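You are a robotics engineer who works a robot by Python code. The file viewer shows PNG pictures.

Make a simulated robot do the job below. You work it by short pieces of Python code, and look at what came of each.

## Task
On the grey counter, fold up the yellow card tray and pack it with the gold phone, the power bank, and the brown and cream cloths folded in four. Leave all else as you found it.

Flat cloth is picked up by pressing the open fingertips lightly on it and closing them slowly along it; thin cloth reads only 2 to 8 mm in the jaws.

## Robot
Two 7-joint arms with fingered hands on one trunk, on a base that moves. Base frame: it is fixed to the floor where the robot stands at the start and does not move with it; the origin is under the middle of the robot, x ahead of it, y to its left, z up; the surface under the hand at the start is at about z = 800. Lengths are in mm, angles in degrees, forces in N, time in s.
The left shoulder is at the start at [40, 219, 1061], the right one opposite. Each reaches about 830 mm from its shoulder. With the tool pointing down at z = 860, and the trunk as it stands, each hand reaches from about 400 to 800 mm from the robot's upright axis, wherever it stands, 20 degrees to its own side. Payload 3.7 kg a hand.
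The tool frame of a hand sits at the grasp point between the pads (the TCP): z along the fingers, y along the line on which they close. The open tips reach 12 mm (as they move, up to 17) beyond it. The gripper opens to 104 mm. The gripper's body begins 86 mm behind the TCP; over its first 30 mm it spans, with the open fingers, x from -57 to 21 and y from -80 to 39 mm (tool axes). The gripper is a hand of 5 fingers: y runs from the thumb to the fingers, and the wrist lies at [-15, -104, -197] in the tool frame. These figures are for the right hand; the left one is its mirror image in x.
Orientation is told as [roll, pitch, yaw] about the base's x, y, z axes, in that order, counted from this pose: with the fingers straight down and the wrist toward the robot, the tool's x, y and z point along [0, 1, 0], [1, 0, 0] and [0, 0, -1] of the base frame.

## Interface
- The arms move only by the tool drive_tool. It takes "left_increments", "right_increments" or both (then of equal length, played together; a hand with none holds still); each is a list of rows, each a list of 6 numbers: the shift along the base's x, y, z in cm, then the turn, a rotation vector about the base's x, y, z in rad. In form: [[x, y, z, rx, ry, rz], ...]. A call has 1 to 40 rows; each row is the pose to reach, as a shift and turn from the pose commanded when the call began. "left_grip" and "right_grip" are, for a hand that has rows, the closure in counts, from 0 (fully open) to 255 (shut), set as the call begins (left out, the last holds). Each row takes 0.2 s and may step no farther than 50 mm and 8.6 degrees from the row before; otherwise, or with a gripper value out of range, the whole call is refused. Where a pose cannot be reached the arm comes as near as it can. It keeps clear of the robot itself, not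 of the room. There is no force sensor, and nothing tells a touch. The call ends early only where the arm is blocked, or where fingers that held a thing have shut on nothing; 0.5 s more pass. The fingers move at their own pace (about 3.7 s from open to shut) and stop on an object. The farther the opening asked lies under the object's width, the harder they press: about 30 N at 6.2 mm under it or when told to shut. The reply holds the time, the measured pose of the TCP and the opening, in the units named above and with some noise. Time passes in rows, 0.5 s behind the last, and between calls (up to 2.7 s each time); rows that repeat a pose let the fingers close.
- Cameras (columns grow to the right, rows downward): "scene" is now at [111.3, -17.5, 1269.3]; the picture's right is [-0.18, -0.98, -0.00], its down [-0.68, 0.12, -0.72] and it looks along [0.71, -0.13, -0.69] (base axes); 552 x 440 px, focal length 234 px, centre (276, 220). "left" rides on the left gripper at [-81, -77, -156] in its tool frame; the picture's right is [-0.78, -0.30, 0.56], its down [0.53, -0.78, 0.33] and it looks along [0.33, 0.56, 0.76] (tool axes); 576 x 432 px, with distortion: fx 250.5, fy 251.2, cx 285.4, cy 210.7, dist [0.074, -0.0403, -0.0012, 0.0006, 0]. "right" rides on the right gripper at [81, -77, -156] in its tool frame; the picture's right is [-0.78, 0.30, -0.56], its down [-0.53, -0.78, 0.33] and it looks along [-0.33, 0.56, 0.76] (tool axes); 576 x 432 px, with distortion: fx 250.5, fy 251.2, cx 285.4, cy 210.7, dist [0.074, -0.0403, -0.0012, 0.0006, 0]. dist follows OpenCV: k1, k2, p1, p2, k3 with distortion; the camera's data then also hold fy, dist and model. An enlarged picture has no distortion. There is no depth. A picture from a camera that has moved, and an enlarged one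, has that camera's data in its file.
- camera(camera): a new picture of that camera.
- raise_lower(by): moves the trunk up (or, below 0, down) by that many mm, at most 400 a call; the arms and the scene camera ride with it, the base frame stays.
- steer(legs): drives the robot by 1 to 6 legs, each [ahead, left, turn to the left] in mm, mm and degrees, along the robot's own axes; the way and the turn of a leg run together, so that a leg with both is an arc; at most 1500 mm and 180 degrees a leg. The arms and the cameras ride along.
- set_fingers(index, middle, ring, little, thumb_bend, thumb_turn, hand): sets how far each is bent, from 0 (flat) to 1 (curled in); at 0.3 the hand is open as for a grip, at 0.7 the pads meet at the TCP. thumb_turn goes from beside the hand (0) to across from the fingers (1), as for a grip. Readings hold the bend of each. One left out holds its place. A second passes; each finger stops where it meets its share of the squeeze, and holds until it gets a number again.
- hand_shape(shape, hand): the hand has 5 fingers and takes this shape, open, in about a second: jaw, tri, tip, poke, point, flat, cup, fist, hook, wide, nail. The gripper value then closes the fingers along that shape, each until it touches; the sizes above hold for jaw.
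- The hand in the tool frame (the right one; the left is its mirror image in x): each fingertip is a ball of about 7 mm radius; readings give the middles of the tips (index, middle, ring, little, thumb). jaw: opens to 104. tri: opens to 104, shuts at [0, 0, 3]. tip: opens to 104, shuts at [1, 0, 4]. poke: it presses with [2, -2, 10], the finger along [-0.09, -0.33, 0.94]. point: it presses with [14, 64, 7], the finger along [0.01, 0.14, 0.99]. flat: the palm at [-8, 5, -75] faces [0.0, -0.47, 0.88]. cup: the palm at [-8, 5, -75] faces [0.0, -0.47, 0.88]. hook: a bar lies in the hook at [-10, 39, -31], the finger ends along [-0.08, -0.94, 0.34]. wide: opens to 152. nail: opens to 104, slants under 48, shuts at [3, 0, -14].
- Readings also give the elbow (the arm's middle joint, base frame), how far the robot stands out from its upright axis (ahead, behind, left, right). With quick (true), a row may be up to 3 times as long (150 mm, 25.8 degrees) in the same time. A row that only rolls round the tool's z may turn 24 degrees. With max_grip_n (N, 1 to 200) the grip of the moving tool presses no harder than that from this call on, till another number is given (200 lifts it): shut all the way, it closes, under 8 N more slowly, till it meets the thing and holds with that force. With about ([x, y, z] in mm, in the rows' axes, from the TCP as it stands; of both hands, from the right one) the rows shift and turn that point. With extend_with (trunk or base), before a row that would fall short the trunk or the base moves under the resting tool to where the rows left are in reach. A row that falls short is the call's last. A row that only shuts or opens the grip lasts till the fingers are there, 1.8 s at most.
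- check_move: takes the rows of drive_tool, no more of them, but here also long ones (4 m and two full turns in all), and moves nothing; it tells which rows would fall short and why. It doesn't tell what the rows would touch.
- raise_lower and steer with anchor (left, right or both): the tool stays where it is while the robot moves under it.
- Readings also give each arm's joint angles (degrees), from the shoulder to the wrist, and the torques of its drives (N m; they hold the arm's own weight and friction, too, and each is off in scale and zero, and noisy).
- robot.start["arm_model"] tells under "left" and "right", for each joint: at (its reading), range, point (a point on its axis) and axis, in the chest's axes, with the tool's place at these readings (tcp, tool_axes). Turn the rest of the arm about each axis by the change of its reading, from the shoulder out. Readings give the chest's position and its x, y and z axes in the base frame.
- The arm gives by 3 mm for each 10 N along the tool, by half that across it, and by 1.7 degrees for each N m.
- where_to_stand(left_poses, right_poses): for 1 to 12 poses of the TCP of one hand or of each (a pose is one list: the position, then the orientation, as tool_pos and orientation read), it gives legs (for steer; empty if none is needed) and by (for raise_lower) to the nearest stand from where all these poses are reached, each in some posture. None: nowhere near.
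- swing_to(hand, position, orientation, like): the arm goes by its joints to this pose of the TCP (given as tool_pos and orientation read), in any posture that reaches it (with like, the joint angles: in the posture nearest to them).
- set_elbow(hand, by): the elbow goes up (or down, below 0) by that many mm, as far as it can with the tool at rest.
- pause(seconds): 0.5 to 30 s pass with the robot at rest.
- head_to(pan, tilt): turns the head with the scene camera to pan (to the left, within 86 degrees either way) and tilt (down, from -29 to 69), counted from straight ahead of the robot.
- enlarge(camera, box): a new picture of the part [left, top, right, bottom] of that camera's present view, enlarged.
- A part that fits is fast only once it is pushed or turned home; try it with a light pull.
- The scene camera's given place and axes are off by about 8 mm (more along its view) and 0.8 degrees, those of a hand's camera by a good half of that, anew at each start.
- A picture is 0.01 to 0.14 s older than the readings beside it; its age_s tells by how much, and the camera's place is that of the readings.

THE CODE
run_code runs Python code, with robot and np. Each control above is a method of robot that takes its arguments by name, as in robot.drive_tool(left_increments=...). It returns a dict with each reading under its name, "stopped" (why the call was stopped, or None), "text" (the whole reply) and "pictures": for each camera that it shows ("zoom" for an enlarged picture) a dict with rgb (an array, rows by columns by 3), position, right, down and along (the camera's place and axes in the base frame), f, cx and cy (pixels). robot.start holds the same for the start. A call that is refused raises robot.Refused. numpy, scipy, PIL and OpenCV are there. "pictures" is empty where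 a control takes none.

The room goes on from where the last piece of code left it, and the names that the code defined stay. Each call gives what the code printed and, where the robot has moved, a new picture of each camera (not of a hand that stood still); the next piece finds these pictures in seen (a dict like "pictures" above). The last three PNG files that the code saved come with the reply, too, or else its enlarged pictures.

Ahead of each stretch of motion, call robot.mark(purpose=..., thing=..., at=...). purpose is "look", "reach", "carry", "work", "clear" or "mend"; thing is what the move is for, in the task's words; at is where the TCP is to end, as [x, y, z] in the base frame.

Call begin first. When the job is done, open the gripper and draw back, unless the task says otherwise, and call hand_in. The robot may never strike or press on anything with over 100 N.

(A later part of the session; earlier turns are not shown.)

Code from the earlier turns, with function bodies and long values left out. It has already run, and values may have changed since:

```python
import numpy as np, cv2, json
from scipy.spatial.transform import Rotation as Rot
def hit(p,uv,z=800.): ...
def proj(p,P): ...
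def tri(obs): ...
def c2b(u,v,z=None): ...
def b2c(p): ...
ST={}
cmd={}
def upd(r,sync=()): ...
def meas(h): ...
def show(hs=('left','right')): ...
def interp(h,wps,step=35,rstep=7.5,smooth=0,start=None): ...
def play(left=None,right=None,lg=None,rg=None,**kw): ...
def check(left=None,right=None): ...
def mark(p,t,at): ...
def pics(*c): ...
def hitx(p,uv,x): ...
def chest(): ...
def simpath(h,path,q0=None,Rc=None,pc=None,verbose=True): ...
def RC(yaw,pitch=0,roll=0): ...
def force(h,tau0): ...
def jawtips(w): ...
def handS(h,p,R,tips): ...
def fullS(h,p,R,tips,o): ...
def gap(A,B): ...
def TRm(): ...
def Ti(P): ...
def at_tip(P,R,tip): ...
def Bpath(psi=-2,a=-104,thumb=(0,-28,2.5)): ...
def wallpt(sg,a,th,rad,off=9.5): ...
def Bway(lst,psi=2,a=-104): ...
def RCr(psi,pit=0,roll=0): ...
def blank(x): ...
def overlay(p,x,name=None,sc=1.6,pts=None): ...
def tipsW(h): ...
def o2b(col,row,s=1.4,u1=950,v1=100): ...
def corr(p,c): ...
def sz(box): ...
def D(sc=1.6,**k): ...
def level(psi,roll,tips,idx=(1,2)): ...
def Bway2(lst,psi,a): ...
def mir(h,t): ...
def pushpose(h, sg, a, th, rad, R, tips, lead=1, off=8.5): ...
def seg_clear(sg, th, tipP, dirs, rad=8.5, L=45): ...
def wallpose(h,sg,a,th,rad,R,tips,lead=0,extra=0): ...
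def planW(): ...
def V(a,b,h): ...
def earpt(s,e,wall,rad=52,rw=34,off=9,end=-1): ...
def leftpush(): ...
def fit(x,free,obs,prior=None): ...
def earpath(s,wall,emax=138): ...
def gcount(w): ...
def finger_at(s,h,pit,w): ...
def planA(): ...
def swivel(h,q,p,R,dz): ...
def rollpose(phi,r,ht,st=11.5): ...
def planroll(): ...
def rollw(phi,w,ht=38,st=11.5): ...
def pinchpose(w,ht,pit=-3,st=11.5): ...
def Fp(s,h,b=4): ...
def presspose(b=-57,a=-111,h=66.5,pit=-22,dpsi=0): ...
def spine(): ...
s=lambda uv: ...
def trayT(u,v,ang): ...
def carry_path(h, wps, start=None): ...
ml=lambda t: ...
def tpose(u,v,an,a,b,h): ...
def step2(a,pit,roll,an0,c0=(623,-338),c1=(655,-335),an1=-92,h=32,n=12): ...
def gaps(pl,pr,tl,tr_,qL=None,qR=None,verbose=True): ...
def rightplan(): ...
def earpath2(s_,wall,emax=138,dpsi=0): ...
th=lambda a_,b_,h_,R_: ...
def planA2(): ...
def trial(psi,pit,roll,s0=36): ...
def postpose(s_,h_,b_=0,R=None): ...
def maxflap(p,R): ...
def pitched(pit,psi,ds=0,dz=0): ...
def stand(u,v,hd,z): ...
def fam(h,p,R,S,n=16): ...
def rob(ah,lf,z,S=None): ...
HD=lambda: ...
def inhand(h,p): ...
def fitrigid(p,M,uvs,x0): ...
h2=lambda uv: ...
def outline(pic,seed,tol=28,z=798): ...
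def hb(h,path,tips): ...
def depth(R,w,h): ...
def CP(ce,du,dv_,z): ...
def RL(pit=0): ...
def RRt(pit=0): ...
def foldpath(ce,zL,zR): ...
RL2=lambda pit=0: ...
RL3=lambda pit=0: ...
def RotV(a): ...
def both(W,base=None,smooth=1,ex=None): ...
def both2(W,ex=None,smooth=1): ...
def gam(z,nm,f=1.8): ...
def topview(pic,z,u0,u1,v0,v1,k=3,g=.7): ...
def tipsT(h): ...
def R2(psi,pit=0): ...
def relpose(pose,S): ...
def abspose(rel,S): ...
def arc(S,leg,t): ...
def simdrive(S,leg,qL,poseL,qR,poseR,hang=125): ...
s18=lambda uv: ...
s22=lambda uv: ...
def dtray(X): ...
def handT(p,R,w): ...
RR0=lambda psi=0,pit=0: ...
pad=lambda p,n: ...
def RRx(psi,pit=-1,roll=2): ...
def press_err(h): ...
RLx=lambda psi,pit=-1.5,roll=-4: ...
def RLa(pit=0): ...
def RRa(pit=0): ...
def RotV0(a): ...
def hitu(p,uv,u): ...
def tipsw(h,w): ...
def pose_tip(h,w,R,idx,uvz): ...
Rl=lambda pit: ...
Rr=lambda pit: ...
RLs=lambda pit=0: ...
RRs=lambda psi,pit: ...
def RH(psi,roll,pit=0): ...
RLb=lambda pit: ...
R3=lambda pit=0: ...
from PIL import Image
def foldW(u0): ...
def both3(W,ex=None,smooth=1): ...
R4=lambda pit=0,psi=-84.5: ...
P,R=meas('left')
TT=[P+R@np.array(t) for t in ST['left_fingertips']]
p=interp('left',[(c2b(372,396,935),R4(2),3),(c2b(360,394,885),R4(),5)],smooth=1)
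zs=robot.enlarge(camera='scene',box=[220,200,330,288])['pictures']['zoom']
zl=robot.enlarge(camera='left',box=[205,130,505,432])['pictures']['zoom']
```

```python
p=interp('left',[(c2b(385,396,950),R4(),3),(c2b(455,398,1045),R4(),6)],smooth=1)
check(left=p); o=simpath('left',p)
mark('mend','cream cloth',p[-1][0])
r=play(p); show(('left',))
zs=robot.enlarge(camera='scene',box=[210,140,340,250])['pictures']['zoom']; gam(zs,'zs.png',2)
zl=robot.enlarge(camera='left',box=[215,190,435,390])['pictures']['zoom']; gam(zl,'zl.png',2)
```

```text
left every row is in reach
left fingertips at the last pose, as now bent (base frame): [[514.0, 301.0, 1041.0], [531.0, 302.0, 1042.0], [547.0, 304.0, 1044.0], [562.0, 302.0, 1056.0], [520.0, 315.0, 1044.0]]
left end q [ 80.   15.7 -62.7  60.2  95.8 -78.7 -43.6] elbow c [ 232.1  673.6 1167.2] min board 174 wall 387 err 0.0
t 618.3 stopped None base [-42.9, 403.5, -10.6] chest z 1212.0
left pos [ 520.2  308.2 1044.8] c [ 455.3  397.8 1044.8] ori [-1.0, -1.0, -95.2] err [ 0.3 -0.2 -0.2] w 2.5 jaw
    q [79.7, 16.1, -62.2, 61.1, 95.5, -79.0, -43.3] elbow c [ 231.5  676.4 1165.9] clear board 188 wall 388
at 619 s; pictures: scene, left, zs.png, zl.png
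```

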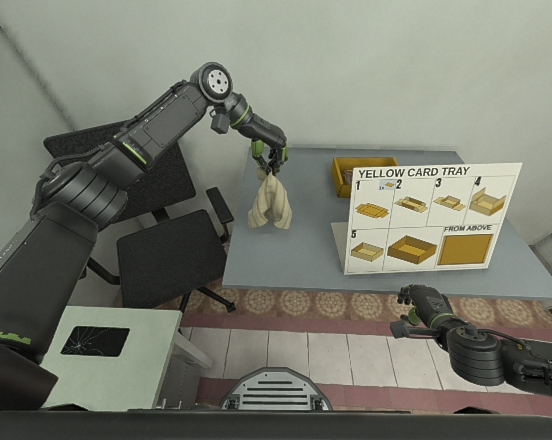

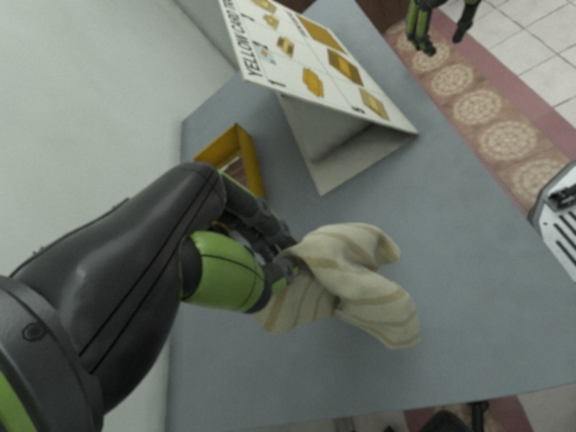

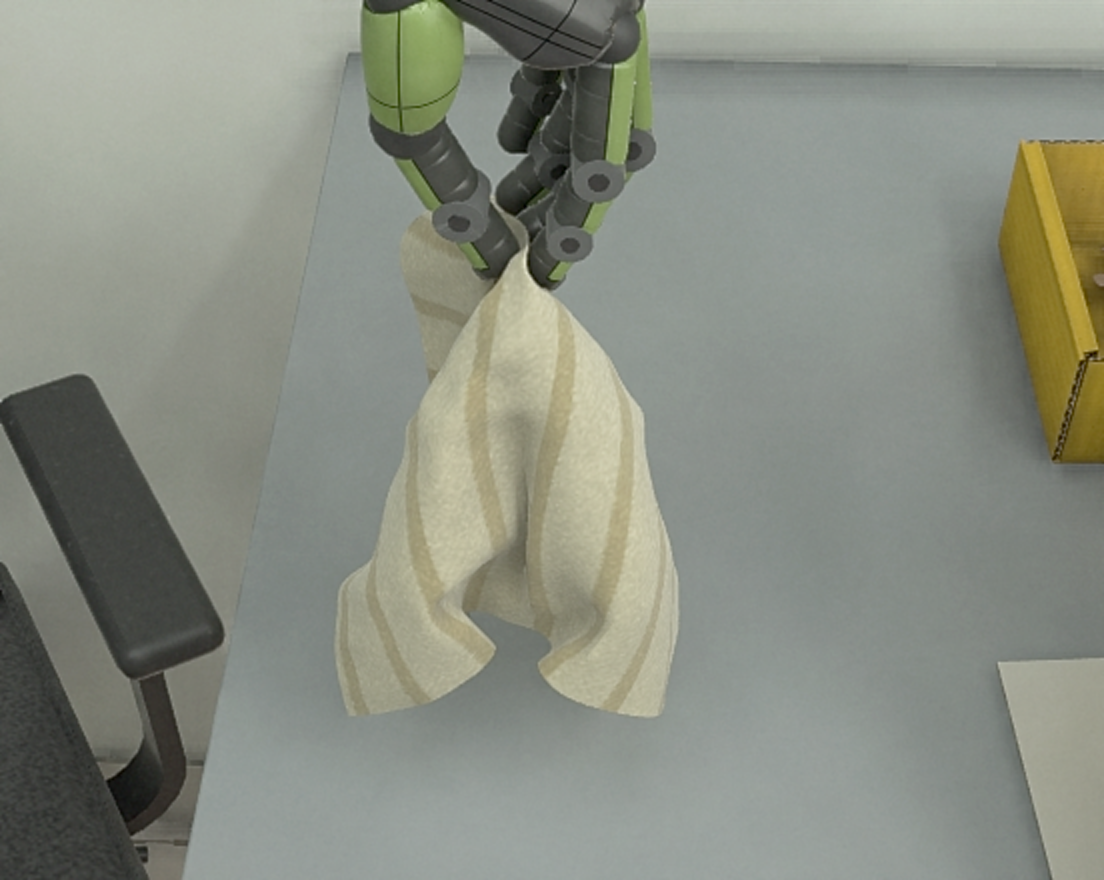

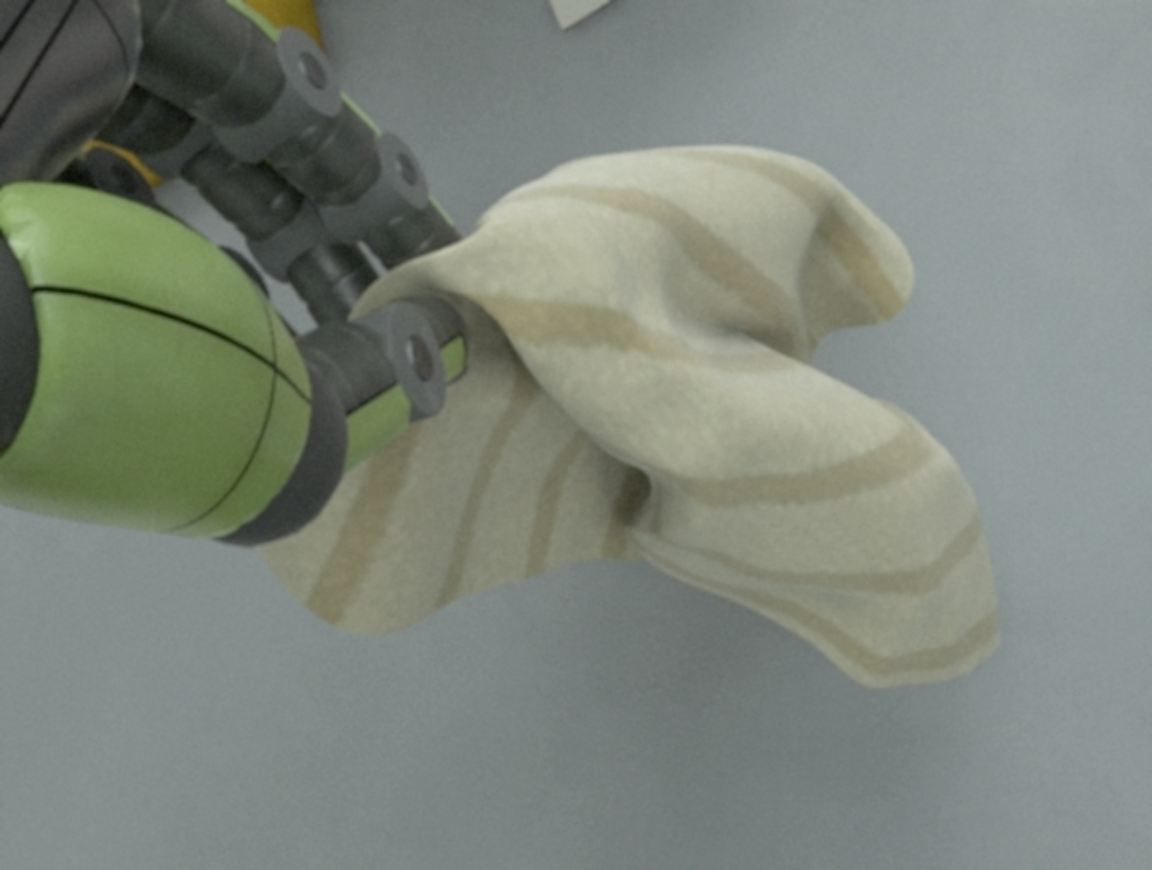

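```python
prs={'N left':((350,714),(998,645)),'N left alt':((350,714),(872,686)),'L inner':((495,648),(900,408)),'R inner':((538,668),(880,322)),'N right':((660,716),(905,250)),'L side':((338,588),(872,686)),'L side alt':((338,588),(640,535)),'far top':((404,240),(345,632))}
for k,(a,b) in prs.items():
    X,res=tri([(zs,np.array(a)/2),(zl,np.array(b)/2)]); print(k,b2c(X).round(),(b2c(X)-b2c(meas('left')[0])).round(),round(np.linalg.norm(X-meas('left')[0])),res)
```

```text
N left [416. 463. 861.] [ -39.   65. -184.] 199 [0.8 0.8]
N left alt [462. 468. 803.] [   6.   70. -241.] 251 [2.9 2.9]
L inner [408. 410. 906.] [ -47.   12. -138.] 147 [3.2 3.2]
R inner [403. 392. 903.] [ -52.   -6. -142.] 151 [0.1 0.1]
N right [396. 359. 877.] [ -60.  -39. -168.] 182 [11.1 11.1]
L side [438. 465. 906.] [ -17.   67. -139.] 155 [0.9 0.9]
L side alt [464. 444. 902.] [   9.   46. -142.] 150 [27.9 27.9]
far top [ 502.  437. 1012.] [ 47.  39. -33.] 70 [0.4 0.4]
at 619 s; pictures: none, as the robot has not moved
```

```python
p=interp('left',[(c2b(372,398,1028),R4(),4),(c2b(352,398,1003),None,2),(c2b(376,398,978),None,2),(c2b(425,398,930),None,4),(c2b(470,398,880),R4(-4),4),(c2b(500,398,842),R4(-8),3)],smooth=1)
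check(left=p); o=simpath('left',p)
mark('mend','cream cloth',p[-1][0])
r=play(p); show(('left',))
zs=robot.enlarge(camera='scene',box=[210,180,340,284])['pictures']['zoom']; gam(zs,'zs.png',2)
lc,=pics('left'); gam(lc,'lc.png',2)
```

```text
left left hand would fall short: row 19 (row 19: the arm is stretched; short by 4.0 mm and 0.0 degrees; the last pose is in reach with the trunk moved by -50.0 mm; with extend_with the robot looks for a place from which the rows are in reach)
left fingertips at the last pose, as now bent (base frame): [[558.0, 293.0, 839.0], [575.0, 293.0, 840.0], [591.0, 296.0, 842.0], [606.0, 296.0, 853.0], [564.0, 306.0, 840.0]]
left end q [ 70.7  -5.3 -56.3   4.  102.5 -68.6 -92.8] elbow c [ 225.5  558.5 1119.4] min board 176 wall 349 err 8.5
t 624.8 stopped None base [-42.9, 403.5, -10.6] chest z 1212.1
left pos [562.7 300.8 844.8] c [498.5 398.3 844.8] ori [-1.0, -8.8, -95.2] err [-1.5  0.6  2.8] w 2.5 jaw
    q [70.3, -4.0, -56.1, 6.2, 101.3, -68.9, -90.9] elbow c [ 225.3  566.6 1117. ] clear board 222 wall 347
at 625 s; pictures: scene, left, zs.png, lc.png
```

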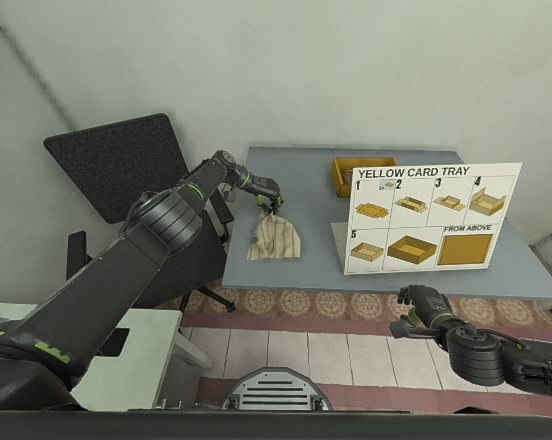

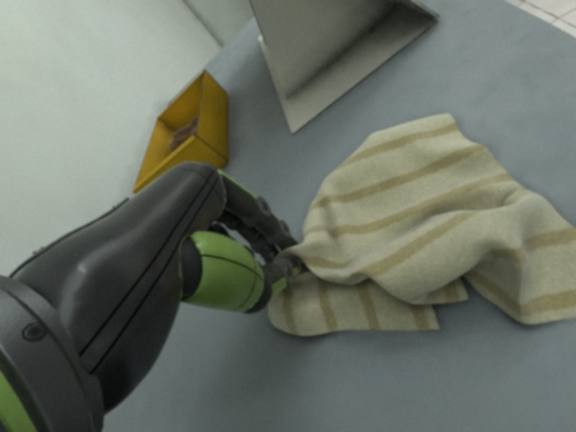

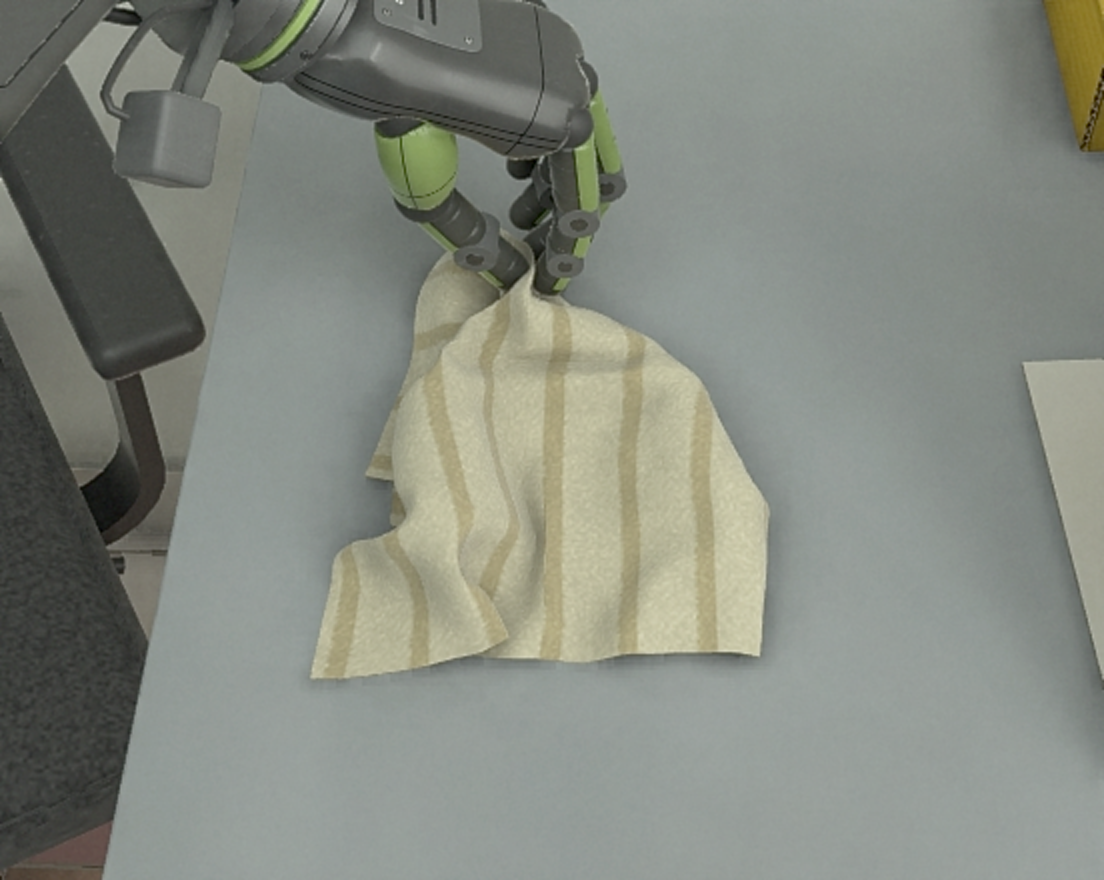

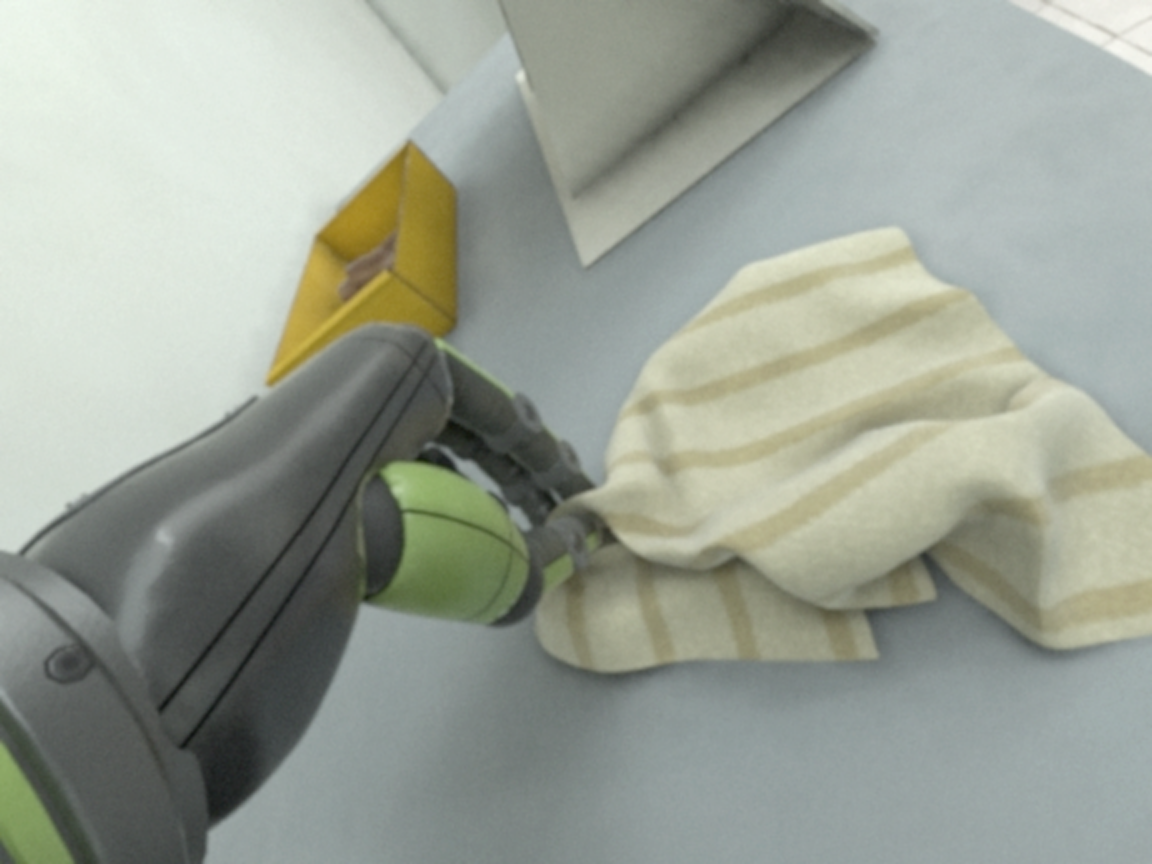

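```python
upd({},())
Image.fromarray(topview(zs,801,300,560,280,520,k=3.4)).save('tv.png')
Image.fromarray(topview(lc,803,300,560,280,520,k=3.4)).save('tl.png')
```

```text
at 625 s; pictures: tv.png, tl.png
```

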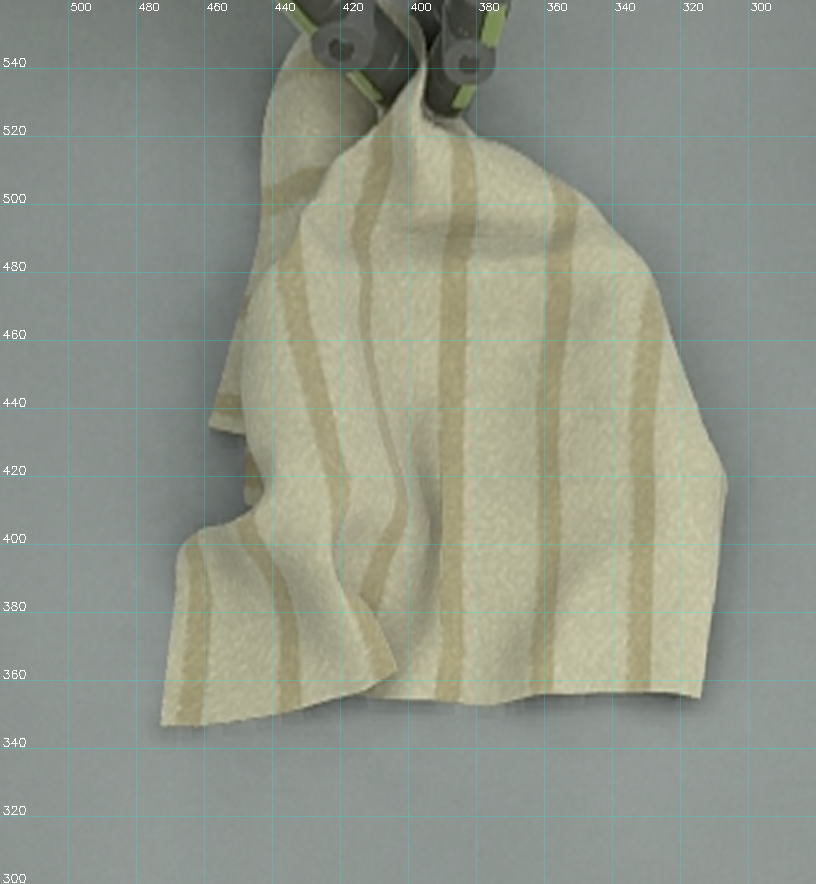

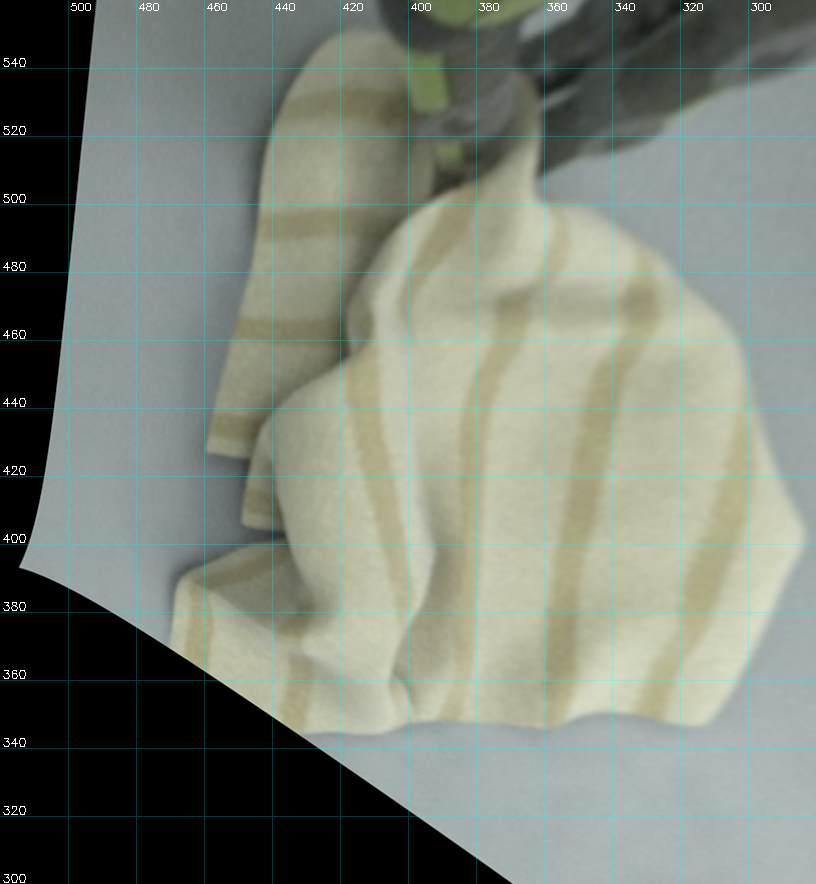

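```python
RV=lambda a: Rot.from_rotvec(c2b(0,1,0)*np.radians(-a)).as_matrix()
print((RV(25)@R4())[:,2]@c2b(1,0,0))
cmd['left']=(cmd['left'][0],cmd['left'][1])
p1=interp('left',[(c2b(488,398,900),RV(6)@R4(-4),3),(c2b(470,398,985),RV(14)@R4(),4),(c2b(462,398,1040),RV(24)@R4(),3)],smooth=1)
check(left=p1); o=simpath('left',p1)
mark('mend','cream cloth',p1[-1][0])
r=play(p1); show(('left',))
zs=robot.enlarge(camera='scene',box=[210,140,340,250])['pictures']['zoom']; gam(zs,'zs.png',2)
zl=robot.enlarge(camera='left',box=[195,170,455,410])['pictures']['zoom']; gam(zl,'zl.png',2)
```

```text
0.40840209278087797
left every row is in reach
left fingertips at the last pose, as now bent (base frame): [[519.0, 300.0, 1038.0], [535.0, 301.0, 1045.0], [549.0, 304.0, 1054.0], [558.0, 303.0, 1071.0], [524.0, 314.0, 1041.0]]
left end q [  78.1  -21.   -94.6    4.   127.3 -113.  -170. ] elbow c [ 207.1  472.1 1151.6] min board 85 wall 363 err 1083.5
t 627.3 stopped None base [-42.9, 403.5, -10.6] chest z 1211.2
left pos [ 523.7  307.9 1043.2] c [ 458.8  398.2 1043.2] ori [23.1, -2.9, -95.7] err [-3.1  0.8  3.2] w 2.5 jaw
    q [75.6, 26.6, -65.6, 87.2, 78.1, -61.2, -36.7] elbow c [ 210.2  730.5 1146.9] clear board 185 wall 427
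at 628 s; pictures: scene, left, zs.png, zl.png
```

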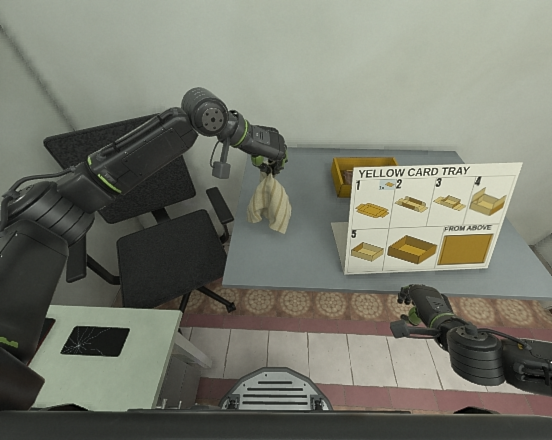

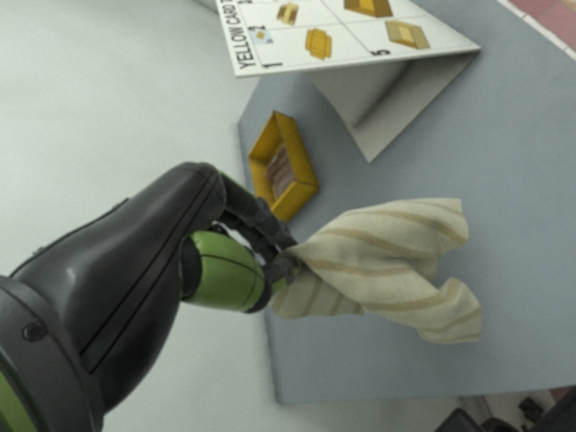

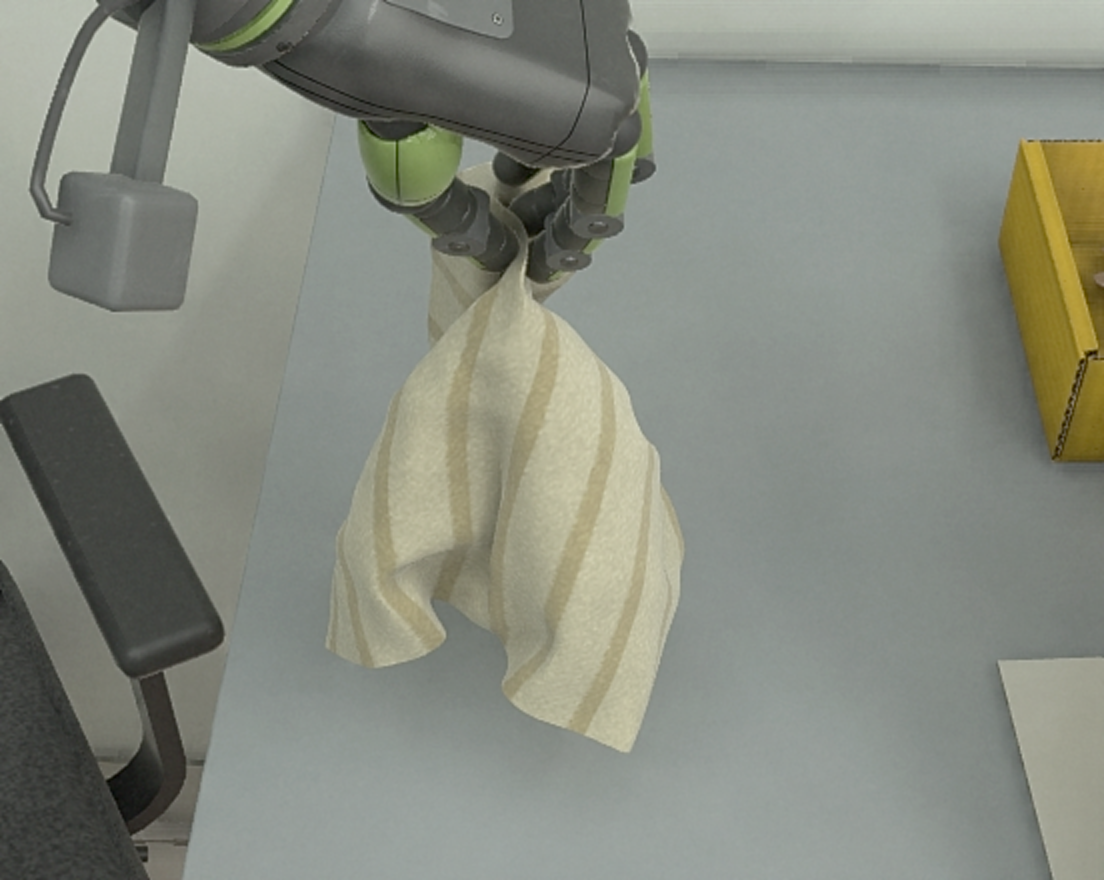

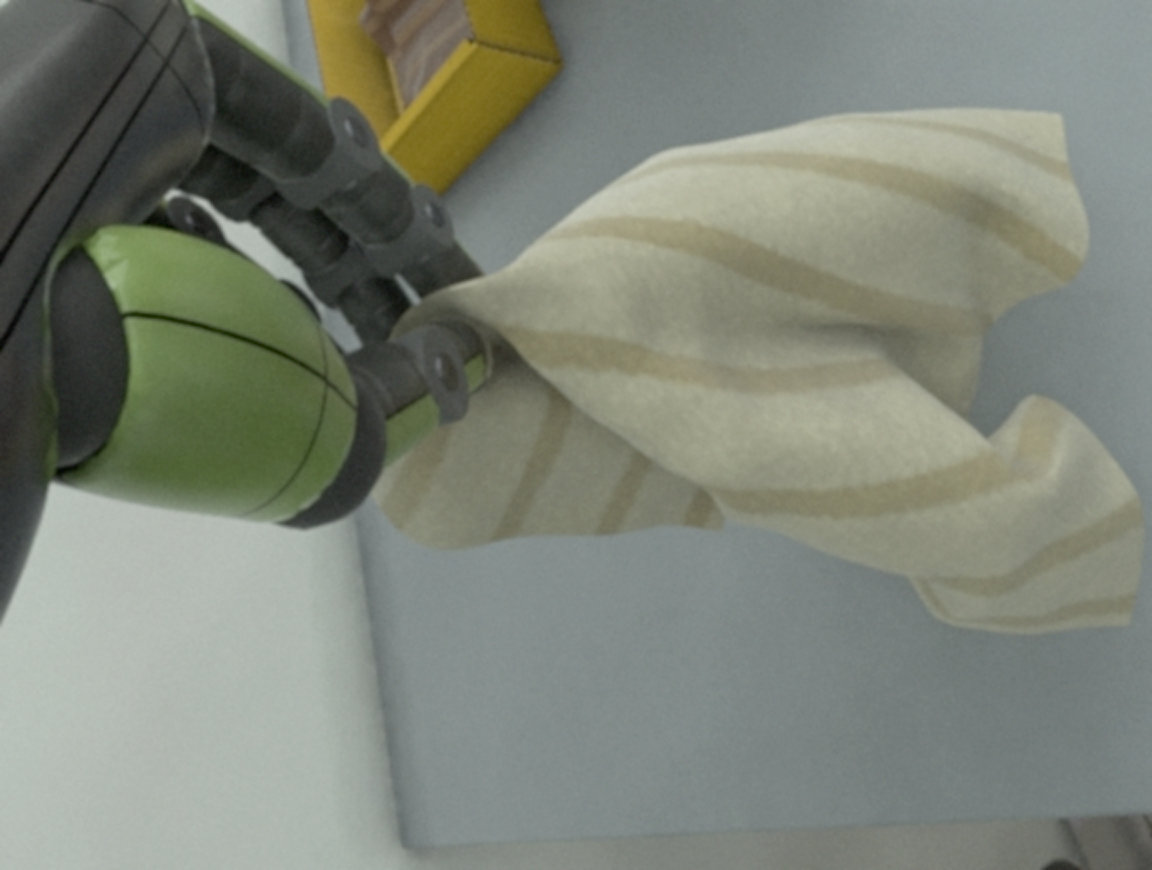

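```python
upd(r,('left',))
p1=interp('left',[(c2b(497,398,1020),RV(28)@R4(),2),(c2b(470,398,996),None,2),(c2b(420,398,975),RV(30)@R4(),3),(c2b(365,398,940),None,3),(c2b(322,398,890),RV(33)@R4(),3),(c2b(298,398,848),RV(35)@R4(),3)],smooth=1)
check(left=p1); o=simpath('left',p1)
mark('mend','cream cloth',p1[-1][0])
r=play(p1); show(('left',))
zs=robot.enlarge(camera='scene',box=[205,195,345,307])['pictures']['zoom']; gam(zs,'zs.png',2)
lc,=pics('left'); gam(lc,'lc.png',2)
```

```text
left every row is in reach
left fingertips at the last pose, as now bent (base frame): [[362.0, 329.0, 842.0], [376.0, 330.0, 852.0], [388.0, 334.0, 863.0], [394.0, 333.0, 881.0], [366.0, 343.0, 846.0]]
left end q [ 40.5  38.1 -75.  118.1  23.  -45.2 -11.9] elbow c [  99.8  785.9 1016.5] min board 176 wall 400 err 0.0
t 633.1 stopped None base [-42.9, 403.5, -10.6] chest z 1212.6
left pos [366.  337.6 847.9] c [298.3 398.6 847.9] ori [33.6, -4.1, -96.6] err [ 0.5  0.6 -0.1] w 2.5 jaw
    q [40.1, 38.2, -74.4, 118.1, 23.7, -45.2, -12.6] elbow c [  98.2  787.1 1016.9] clear board 201 wall 602
at 633 s; pictures: scene, left, zs.png, lc.png
```

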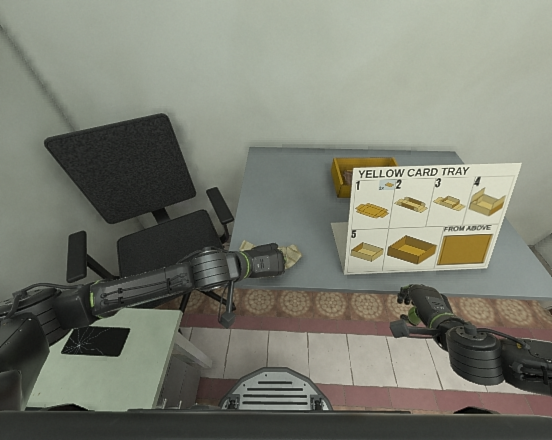

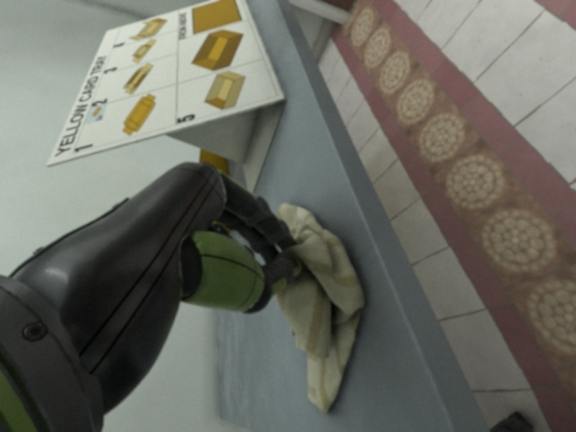

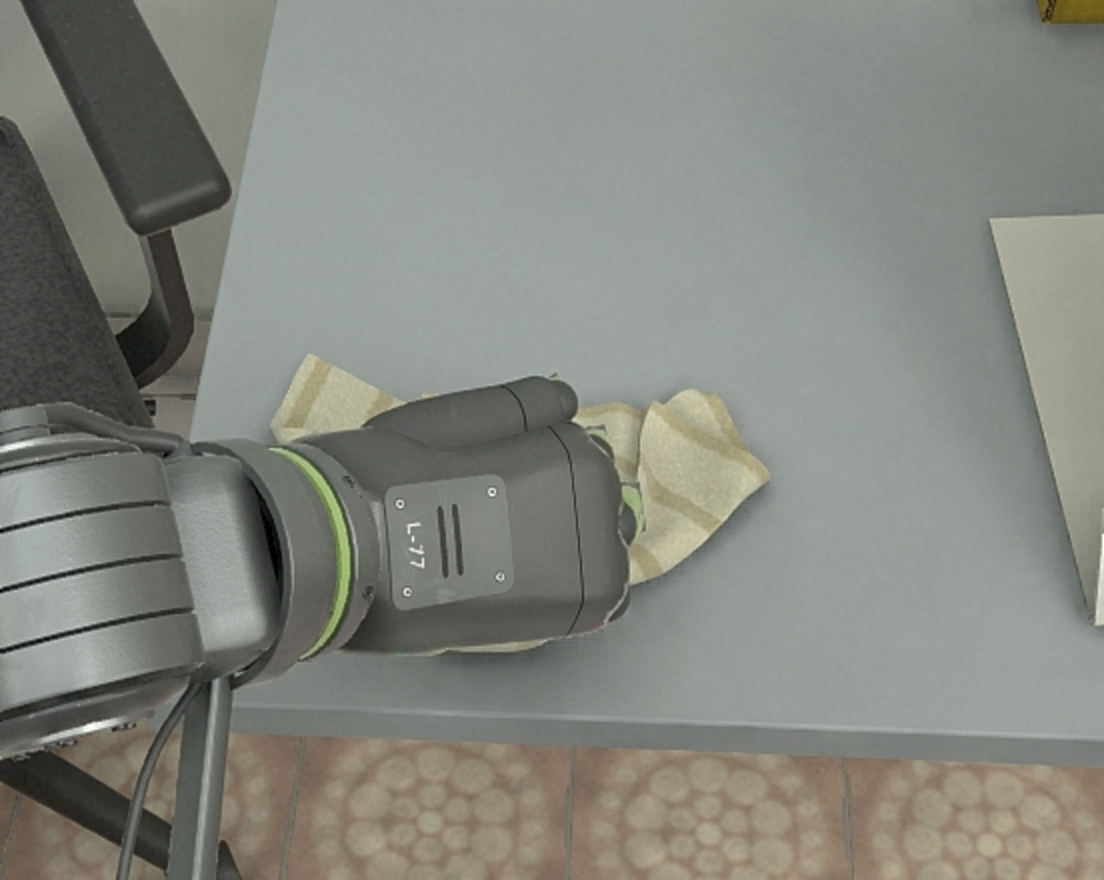

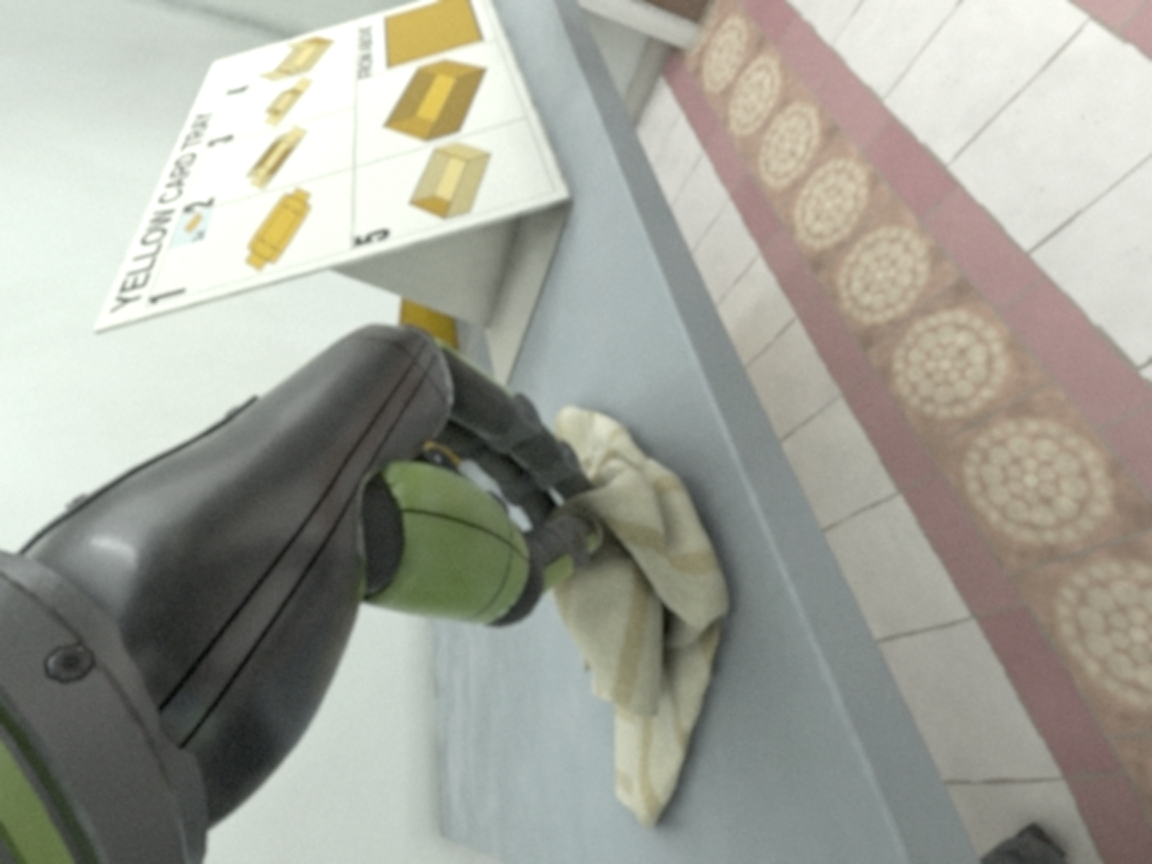

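```python
z1=robot.enlarge(camera='scene',box=[262,232,312,272])['pictures']['zoom']; gam(z1,'z1.png',2)
z2=robot.enlarge(camera='left',box=[255,190,395,420])['pictures']['zoom']; gam(z2,'z2.png',2)
Image.fromarray(topview(zs,801,260,460,270,520,k=3.6)).save('tv.png')
```

```text
at 633 s; pictures: z1.png, z2.png, tv.png
```

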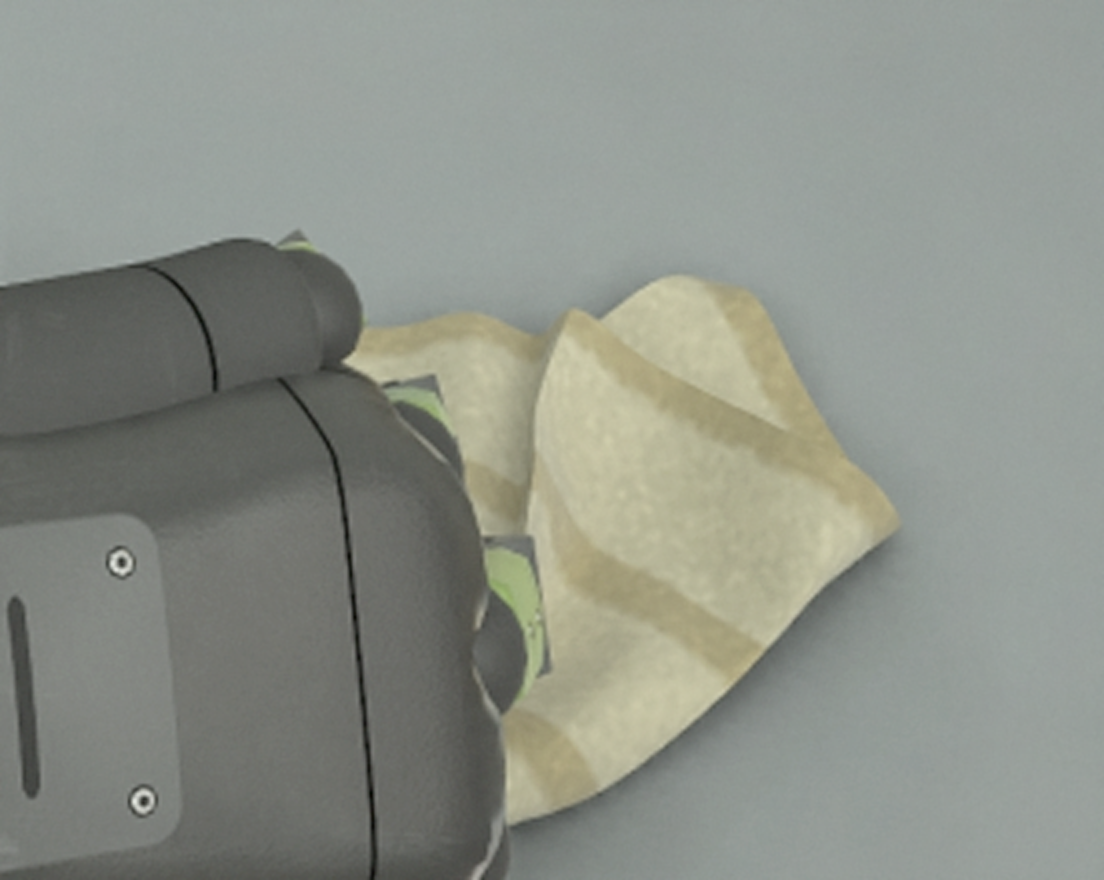

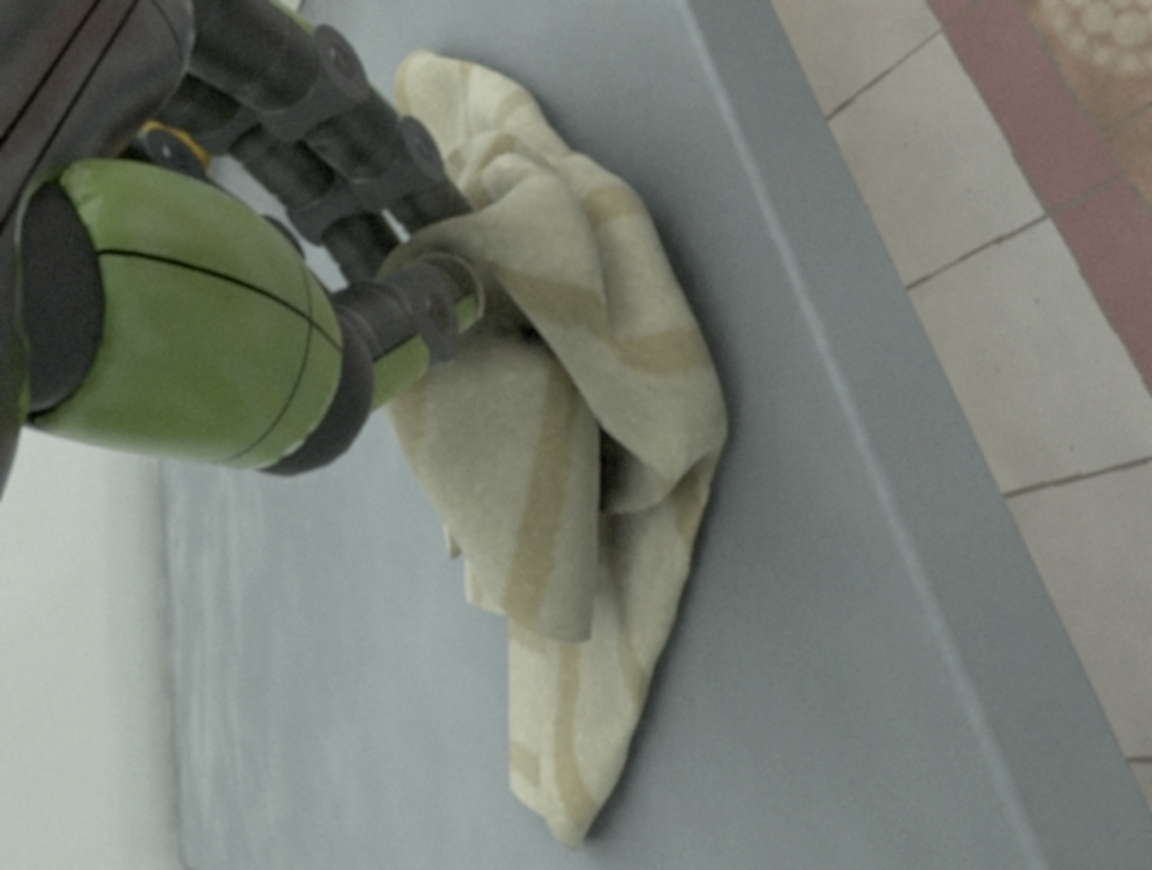

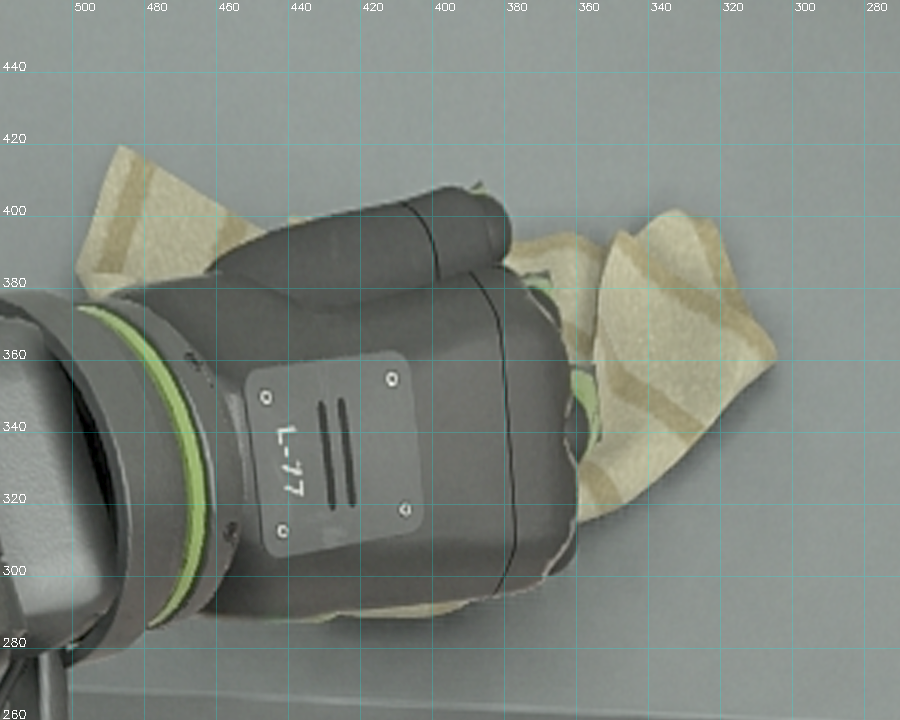

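```python
p1=interp('left',[(c2b(272,404,872),None,2),(c2b(222,410,880),None,4)],smooth=1)
check(left=p1); o=simpath('left',p1)
mark('mend','cream cloth',p1[-1][0])
r=play(p1); show(('left',))
zs=robot.enlarge(camera='scene',box=[205,205,345,317])['pictures']['zoom']; gam(zs,'zs.png',2)
z2=robot.enlarge(camera='left',box=[215,170,425,420])['pictures']['zoom']; gam(z2,'z2.png',2)
```

```text
left every row is in reach
left fingertips at the last pose, as now bent (base frame): [[290.0, 355.0, 874.0], [304.0, 356.0, 884.0], [316.0, 359.0, 895.0], [322.0, 359.0, 913.0], [294.0, 369.0, 878.0]]
left end q [ 33.8  42.7 -74.  135.1  14.8 -55.6  -6.6] elbow c [  66.6  806.9 1012.1] min board 209 wall 614 err 0.0
t 634.8 stopped None base [-42.9, 403.5, -10.6] chest z 1212.4
left pos [293.2 363.1 880. ] c [222.1 410.5 880. ] ori [33.5, -4.1, -96.6] err [0.2 0.4 0. ] w 2.5 jaw
    q [34.7, 43.1, -74.7, 135.4, 15.1, -55.5, -5.9] elbow c [  69.9  809.3 1015. ] clear board 252 wall 679
at 635 s; pictures: scene, left, zs.png, z2.png
```

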